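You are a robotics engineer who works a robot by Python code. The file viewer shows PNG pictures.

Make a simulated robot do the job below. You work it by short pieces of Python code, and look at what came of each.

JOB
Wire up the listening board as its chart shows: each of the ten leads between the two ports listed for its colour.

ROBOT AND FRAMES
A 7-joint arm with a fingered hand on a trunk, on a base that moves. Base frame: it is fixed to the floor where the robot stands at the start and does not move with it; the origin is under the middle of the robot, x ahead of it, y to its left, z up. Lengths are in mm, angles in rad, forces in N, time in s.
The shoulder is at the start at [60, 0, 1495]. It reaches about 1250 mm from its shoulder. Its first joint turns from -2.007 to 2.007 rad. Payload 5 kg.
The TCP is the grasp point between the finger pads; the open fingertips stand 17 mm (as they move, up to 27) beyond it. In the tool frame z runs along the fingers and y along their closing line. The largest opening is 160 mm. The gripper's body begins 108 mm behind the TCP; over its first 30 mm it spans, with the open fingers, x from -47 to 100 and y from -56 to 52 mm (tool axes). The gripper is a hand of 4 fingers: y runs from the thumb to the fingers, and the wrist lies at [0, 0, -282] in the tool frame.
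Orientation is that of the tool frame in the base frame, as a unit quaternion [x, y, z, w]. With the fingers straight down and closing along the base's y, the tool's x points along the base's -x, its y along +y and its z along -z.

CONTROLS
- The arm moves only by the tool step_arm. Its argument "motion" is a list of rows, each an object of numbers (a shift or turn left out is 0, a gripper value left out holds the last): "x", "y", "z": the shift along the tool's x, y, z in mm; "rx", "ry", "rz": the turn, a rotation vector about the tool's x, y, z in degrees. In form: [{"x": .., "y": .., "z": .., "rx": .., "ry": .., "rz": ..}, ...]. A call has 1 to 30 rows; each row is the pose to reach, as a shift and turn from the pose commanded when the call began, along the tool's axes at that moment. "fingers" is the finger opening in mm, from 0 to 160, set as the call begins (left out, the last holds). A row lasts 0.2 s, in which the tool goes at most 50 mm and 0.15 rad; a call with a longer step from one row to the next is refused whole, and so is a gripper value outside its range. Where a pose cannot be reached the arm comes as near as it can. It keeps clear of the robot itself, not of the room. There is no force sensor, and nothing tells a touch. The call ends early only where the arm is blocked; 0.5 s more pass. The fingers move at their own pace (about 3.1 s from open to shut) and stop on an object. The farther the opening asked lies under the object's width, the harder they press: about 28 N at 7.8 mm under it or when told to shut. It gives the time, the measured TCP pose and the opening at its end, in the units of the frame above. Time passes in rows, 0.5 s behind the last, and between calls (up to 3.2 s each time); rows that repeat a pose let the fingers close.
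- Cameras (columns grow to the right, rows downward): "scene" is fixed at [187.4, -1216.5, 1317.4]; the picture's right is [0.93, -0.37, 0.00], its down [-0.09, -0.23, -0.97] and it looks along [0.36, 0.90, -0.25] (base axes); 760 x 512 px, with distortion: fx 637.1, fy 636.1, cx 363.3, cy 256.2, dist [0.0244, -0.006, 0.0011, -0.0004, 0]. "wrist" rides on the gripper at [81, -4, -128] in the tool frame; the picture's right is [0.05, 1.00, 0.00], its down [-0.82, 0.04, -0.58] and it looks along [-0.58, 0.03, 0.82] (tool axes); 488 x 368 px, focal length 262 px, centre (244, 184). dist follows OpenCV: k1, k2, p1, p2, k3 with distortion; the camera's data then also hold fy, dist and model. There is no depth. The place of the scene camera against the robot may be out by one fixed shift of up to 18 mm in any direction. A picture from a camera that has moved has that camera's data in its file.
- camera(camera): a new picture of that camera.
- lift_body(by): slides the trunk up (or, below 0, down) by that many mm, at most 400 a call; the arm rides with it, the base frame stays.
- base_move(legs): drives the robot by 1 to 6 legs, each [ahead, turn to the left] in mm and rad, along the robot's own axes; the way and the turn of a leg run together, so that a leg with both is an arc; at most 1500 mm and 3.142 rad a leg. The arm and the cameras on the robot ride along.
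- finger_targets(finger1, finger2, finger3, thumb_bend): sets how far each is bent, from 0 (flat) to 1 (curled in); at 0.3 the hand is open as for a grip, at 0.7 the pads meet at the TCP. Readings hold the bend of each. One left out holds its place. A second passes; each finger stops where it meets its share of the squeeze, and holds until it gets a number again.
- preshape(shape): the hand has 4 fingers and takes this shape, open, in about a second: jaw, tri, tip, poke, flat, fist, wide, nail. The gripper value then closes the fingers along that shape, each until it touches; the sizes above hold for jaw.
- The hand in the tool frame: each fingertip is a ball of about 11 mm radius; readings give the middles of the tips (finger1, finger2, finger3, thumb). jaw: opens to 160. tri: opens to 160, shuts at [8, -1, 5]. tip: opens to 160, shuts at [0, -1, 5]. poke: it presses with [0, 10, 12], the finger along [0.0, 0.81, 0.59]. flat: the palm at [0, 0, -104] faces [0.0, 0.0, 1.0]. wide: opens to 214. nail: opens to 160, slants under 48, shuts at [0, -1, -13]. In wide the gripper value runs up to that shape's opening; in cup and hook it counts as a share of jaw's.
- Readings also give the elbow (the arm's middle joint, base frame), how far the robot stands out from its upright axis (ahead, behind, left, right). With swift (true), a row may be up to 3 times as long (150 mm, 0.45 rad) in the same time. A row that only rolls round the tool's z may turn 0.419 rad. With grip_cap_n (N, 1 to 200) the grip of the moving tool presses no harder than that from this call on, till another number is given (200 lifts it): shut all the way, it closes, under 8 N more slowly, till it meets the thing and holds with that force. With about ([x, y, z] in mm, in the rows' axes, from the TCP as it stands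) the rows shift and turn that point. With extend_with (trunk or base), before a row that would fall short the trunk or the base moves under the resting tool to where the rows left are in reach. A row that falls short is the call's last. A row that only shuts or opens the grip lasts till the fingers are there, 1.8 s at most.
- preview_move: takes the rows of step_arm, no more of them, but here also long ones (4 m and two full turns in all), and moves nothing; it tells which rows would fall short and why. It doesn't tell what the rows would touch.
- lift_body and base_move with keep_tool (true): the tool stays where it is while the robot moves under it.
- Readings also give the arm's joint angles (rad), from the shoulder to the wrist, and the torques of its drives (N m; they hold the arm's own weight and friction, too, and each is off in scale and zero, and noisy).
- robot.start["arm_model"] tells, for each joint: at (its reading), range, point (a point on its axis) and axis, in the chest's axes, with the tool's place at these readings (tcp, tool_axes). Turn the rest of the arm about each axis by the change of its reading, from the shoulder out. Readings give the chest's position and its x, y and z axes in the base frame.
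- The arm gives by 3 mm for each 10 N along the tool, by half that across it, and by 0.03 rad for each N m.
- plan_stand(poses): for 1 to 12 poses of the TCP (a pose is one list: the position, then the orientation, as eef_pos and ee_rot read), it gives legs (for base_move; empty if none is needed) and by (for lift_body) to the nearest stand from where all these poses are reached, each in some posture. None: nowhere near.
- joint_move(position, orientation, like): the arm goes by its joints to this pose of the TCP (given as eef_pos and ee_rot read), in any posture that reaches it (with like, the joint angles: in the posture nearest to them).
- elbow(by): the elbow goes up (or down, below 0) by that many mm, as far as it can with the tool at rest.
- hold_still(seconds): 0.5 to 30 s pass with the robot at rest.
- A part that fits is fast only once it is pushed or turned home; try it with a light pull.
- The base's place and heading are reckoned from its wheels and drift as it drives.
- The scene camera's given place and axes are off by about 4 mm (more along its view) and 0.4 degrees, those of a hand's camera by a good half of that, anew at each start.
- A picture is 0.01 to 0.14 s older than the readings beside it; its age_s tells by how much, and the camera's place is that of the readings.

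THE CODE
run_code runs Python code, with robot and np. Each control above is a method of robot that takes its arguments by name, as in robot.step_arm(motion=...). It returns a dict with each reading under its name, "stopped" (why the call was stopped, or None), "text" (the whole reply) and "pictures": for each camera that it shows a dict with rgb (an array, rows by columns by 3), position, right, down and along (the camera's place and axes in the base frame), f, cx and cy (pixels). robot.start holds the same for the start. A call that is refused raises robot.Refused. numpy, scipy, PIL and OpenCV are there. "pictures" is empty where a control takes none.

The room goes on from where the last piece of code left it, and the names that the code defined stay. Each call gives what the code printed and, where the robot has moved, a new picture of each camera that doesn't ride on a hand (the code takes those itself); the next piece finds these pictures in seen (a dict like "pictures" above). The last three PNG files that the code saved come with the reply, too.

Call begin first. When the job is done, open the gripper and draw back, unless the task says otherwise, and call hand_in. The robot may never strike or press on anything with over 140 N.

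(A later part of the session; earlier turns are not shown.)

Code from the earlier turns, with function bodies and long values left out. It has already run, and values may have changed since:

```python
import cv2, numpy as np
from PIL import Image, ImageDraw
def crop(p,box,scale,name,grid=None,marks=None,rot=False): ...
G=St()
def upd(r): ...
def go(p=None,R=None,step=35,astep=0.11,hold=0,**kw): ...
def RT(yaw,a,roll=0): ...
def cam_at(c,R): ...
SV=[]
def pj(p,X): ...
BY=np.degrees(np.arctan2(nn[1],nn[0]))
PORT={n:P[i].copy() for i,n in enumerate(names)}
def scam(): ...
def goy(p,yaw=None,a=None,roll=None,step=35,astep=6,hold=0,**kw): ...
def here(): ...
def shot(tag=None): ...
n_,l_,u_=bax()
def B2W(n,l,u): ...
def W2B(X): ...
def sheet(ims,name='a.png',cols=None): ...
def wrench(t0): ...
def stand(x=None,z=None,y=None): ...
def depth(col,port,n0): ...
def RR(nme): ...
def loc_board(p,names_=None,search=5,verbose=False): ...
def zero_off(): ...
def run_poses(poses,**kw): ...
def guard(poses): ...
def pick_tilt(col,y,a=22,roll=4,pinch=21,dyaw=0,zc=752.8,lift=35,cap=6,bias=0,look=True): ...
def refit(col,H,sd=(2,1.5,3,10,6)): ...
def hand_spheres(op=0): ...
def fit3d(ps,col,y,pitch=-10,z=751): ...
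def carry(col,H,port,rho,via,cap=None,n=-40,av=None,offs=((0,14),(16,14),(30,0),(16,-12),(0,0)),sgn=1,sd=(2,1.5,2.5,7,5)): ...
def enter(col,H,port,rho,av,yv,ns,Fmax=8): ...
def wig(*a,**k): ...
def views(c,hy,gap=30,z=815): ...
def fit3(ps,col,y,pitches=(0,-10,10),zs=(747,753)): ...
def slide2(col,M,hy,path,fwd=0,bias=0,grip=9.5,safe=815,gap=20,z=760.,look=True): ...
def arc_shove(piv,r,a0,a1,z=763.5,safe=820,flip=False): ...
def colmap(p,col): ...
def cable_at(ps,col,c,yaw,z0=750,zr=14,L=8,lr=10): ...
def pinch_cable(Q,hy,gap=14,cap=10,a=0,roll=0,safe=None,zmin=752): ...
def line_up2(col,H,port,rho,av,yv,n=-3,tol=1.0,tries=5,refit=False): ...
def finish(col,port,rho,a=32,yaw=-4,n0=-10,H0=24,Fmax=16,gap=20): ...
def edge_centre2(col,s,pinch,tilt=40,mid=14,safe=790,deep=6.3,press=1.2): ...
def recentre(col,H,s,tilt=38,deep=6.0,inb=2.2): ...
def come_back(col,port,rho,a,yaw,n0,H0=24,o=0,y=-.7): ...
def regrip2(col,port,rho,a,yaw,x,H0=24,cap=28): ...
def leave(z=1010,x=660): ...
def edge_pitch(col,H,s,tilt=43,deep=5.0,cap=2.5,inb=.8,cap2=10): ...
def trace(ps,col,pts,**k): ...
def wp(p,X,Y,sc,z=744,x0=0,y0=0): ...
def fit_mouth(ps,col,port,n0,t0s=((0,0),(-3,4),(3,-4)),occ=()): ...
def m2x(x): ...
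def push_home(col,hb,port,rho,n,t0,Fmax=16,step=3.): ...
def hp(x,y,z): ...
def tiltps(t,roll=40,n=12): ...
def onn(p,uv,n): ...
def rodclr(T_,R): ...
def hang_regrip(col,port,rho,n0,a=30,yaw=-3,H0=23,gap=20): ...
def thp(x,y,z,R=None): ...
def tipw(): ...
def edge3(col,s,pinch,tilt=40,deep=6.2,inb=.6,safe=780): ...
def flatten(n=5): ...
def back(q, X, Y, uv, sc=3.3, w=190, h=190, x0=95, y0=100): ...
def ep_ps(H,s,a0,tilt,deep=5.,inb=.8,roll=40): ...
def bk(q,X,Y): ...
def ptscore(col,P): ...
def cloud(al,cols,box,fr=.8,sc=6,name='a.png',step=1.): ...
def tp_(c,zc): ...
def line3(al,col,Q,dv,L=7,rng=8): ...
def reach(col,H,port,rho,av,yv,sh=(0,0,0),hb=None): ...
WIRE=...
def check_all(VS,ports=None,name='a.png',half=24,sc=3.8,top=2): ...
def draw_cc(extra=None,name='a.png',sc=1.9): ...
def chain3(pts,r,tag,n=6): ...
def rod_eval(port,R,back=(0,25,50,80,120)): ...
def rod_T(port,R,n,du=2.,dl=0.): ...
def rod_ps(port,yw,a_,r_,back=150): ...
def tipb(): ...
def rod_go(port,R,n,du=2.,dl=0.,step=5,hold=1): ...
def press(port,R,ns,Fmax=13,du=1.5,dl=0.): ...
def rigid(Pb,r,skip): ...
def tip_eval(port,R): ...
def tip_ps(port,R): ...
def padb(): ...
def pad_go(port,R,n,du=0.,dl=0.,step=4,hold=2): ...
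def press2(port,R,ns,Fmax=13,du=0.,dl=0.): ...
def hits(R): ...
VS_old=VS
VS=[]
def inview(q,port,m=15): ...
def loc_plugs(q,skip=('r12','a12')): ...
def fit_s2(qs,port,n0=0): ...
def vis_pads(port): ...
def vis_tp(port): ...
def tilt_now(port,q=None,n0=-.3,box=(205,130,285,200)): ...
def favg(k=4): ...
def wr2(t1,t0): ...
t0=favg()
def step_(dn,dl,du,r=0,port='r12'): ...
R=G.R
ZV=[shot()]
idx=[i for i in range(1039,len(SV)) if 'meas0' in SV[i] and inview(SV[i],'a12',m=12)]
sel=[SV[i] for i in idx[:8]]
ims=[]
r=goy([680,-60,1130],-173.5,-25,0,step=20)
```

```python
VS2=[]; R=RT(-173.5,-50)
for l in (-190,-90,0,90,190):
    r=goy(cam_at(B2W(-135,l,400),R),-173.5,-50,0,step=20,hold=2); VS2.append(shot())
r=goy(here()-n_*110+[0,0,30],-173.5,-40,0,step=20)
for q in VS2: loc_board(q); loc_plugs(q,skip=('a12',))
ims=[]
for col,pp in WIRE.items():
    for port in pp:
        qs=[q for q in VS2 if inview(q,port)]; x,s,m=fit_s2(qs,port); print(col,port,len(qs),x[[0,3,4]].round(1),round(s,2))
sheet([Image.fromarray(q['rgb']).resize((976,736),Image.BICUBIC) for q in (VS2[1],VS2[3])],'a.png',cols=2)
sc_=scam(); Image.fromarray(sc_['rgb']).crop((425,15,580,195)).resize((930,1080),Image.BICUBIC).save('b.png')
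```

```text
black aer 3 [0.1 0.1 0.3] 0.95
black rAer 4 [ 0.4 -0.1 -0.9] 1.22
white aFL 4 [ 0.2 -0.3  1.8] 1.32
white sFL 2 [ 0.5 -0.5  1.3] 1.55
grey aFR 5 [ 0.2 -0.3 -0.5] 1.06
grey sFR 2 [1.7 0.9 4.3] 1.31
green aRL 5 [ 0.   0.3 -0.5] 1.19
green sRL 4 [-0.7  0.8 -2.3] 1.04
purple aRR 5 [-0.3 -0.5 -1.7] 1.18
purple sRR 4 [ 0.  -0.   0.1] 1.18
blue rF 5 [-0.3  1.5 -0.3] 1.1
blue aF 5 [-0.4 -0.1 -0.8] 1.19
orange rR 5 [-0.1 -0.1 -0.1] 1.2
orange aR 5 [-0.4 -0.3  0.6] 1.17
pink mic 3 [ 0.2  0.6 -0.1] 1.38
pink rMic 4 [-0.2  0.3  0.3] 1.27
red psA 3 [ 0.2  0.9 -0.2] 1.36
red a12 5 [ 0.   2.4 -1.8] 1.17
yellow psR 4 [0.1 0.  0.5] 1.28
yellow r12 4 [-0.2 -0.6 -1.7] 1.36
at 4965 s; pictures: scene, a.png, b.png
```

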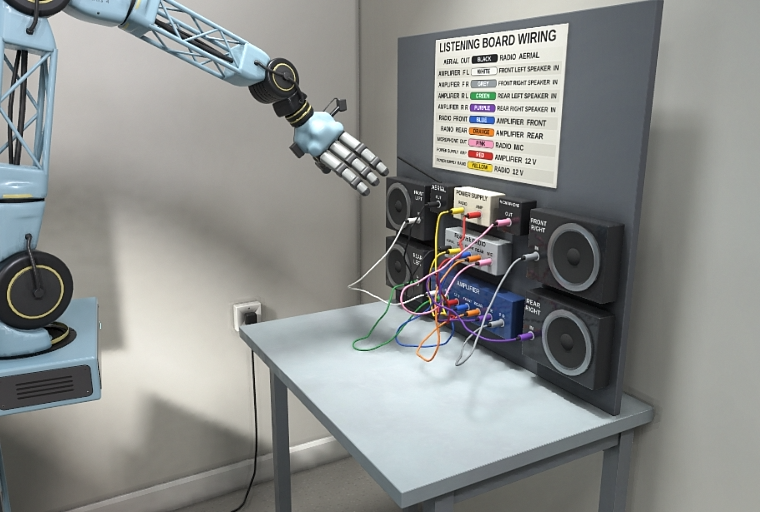

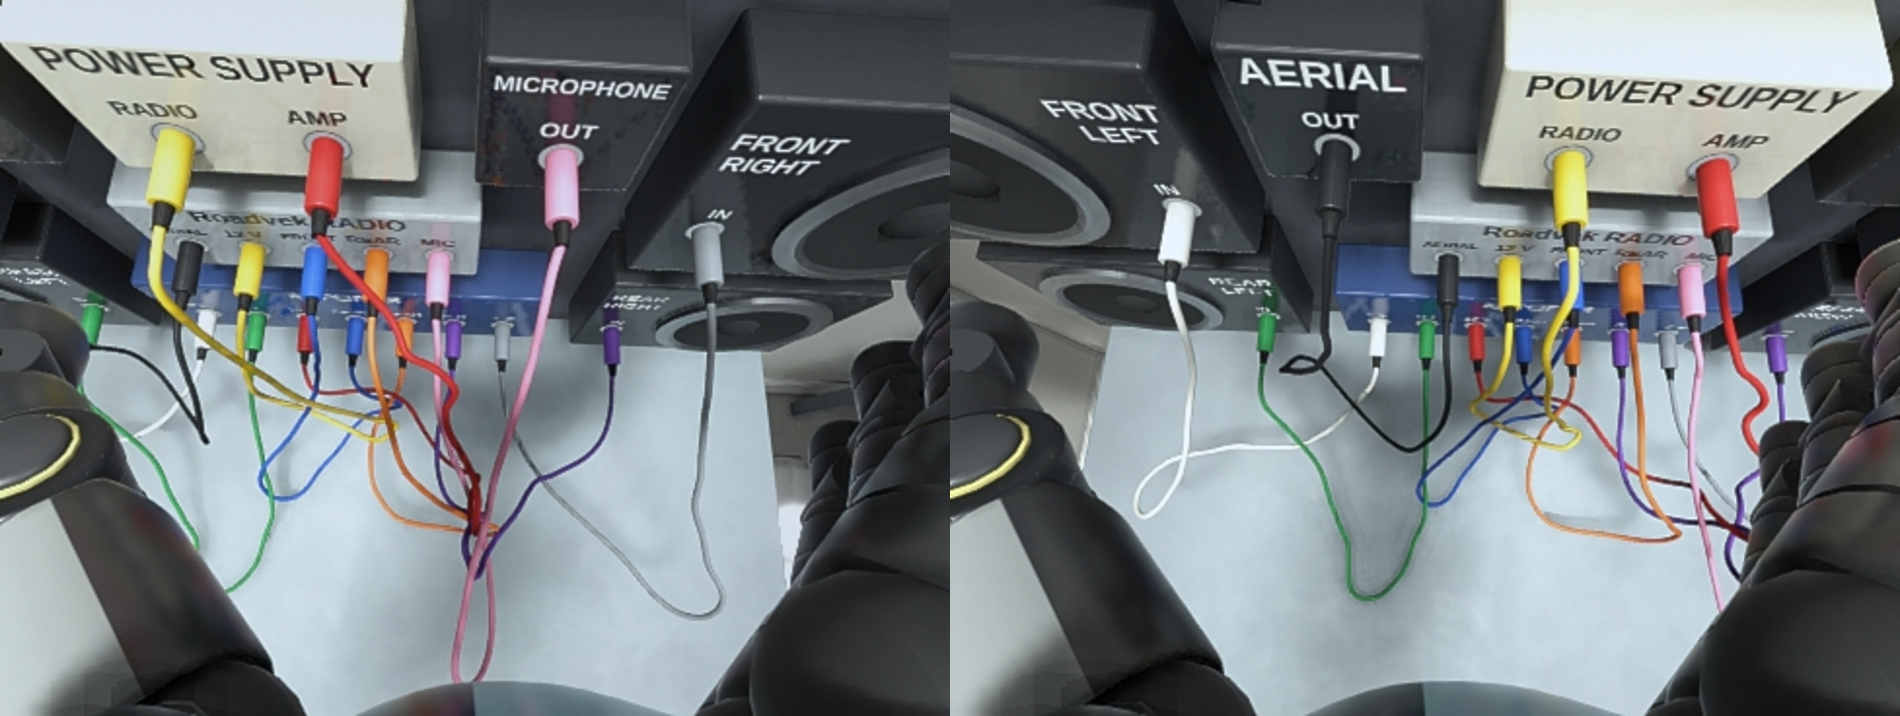

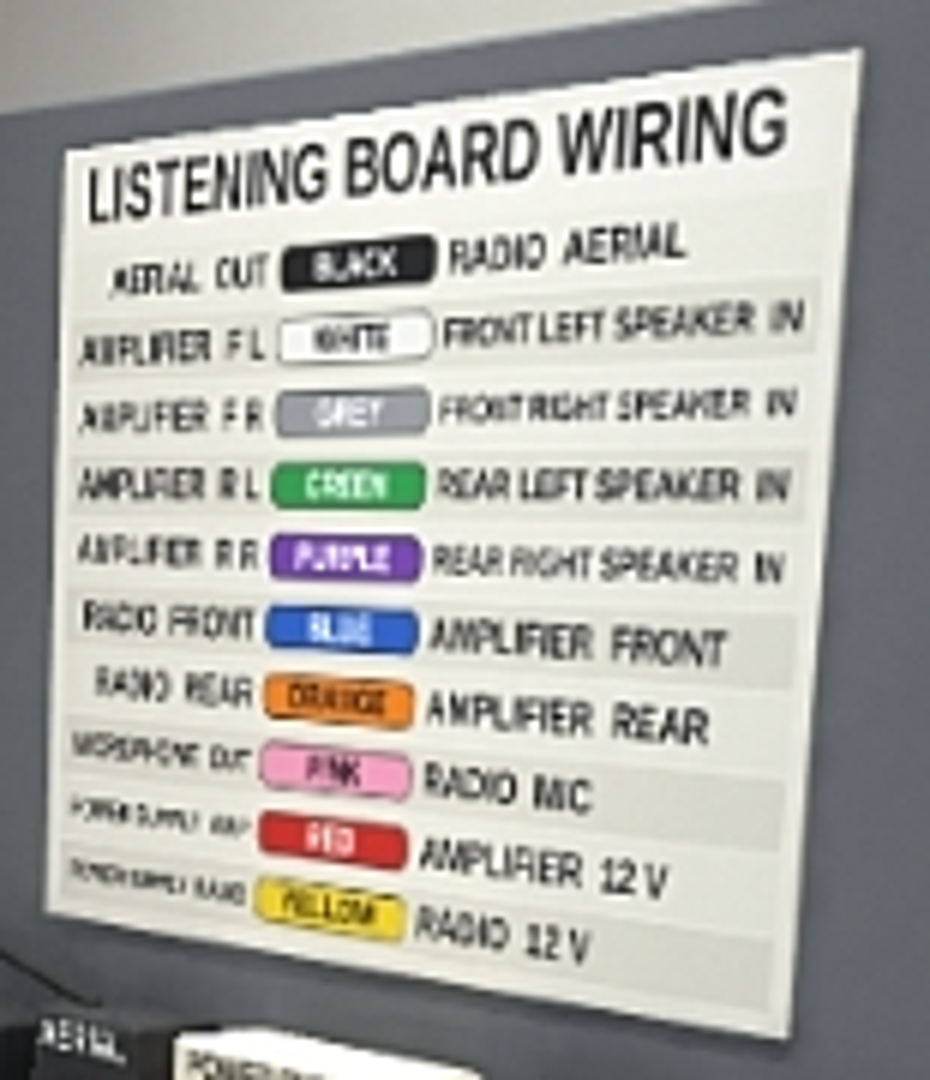

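```python
r=goy([660,-40,1140],-173.5,-25,0,step=25); print(here(),r.get('stopped'))
r=goy([600,-60,1140],-90,10,0,step=25); print(here(),r.get('stopped'))
r=goy([470,-40,1140],-30,5,0,step=25); print(here(),r.get('stopped'))
upd(robot.preshape(shape='jaw')); go(fingers=160,grip_cap_n=200,hold=3)
upd(robot.hold_still(seconds=10)); print(G.last['finger_gap'],G.last['eef_pos'])
sc_=scam(); Image.fromarray(sc_['rgb']).crop((340,170,560,380)).resize((1100,1050),Image.BICUBIC).save('b.png')
```

```text
[ 659.9   -39.85 1139.95] None
[ 600.5   -60.05 1139.95] None
[ 469.85  -39.85 1139.65] None
159.9 [469.4, -38.9, 1139.5]
at 4986 s; pictures: scene, b.png
```

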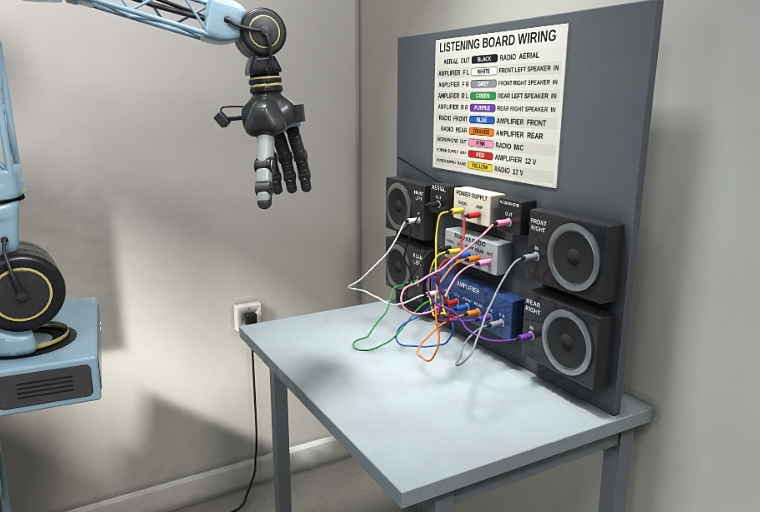

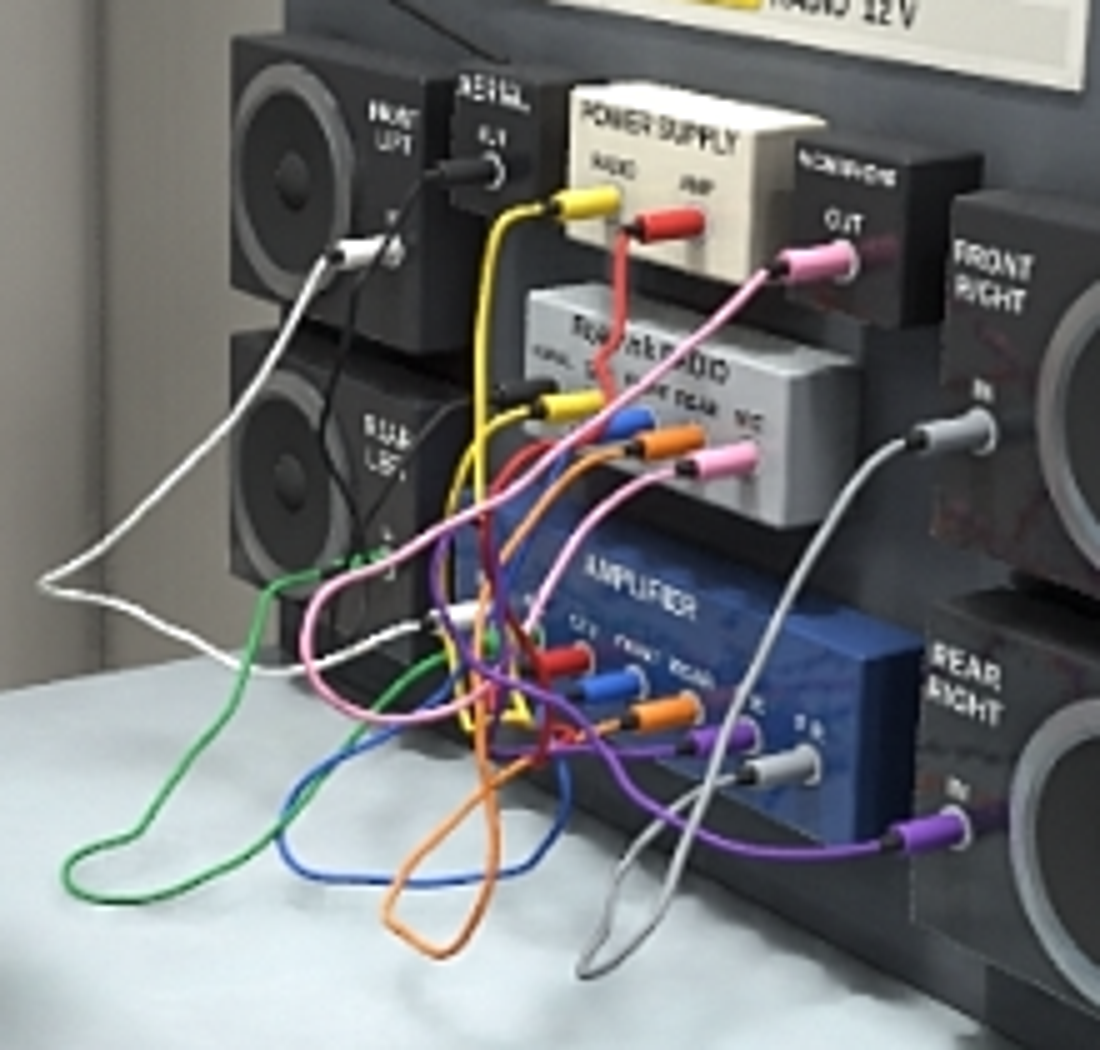

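Request:
hand_in()

```text
Handed in.
```

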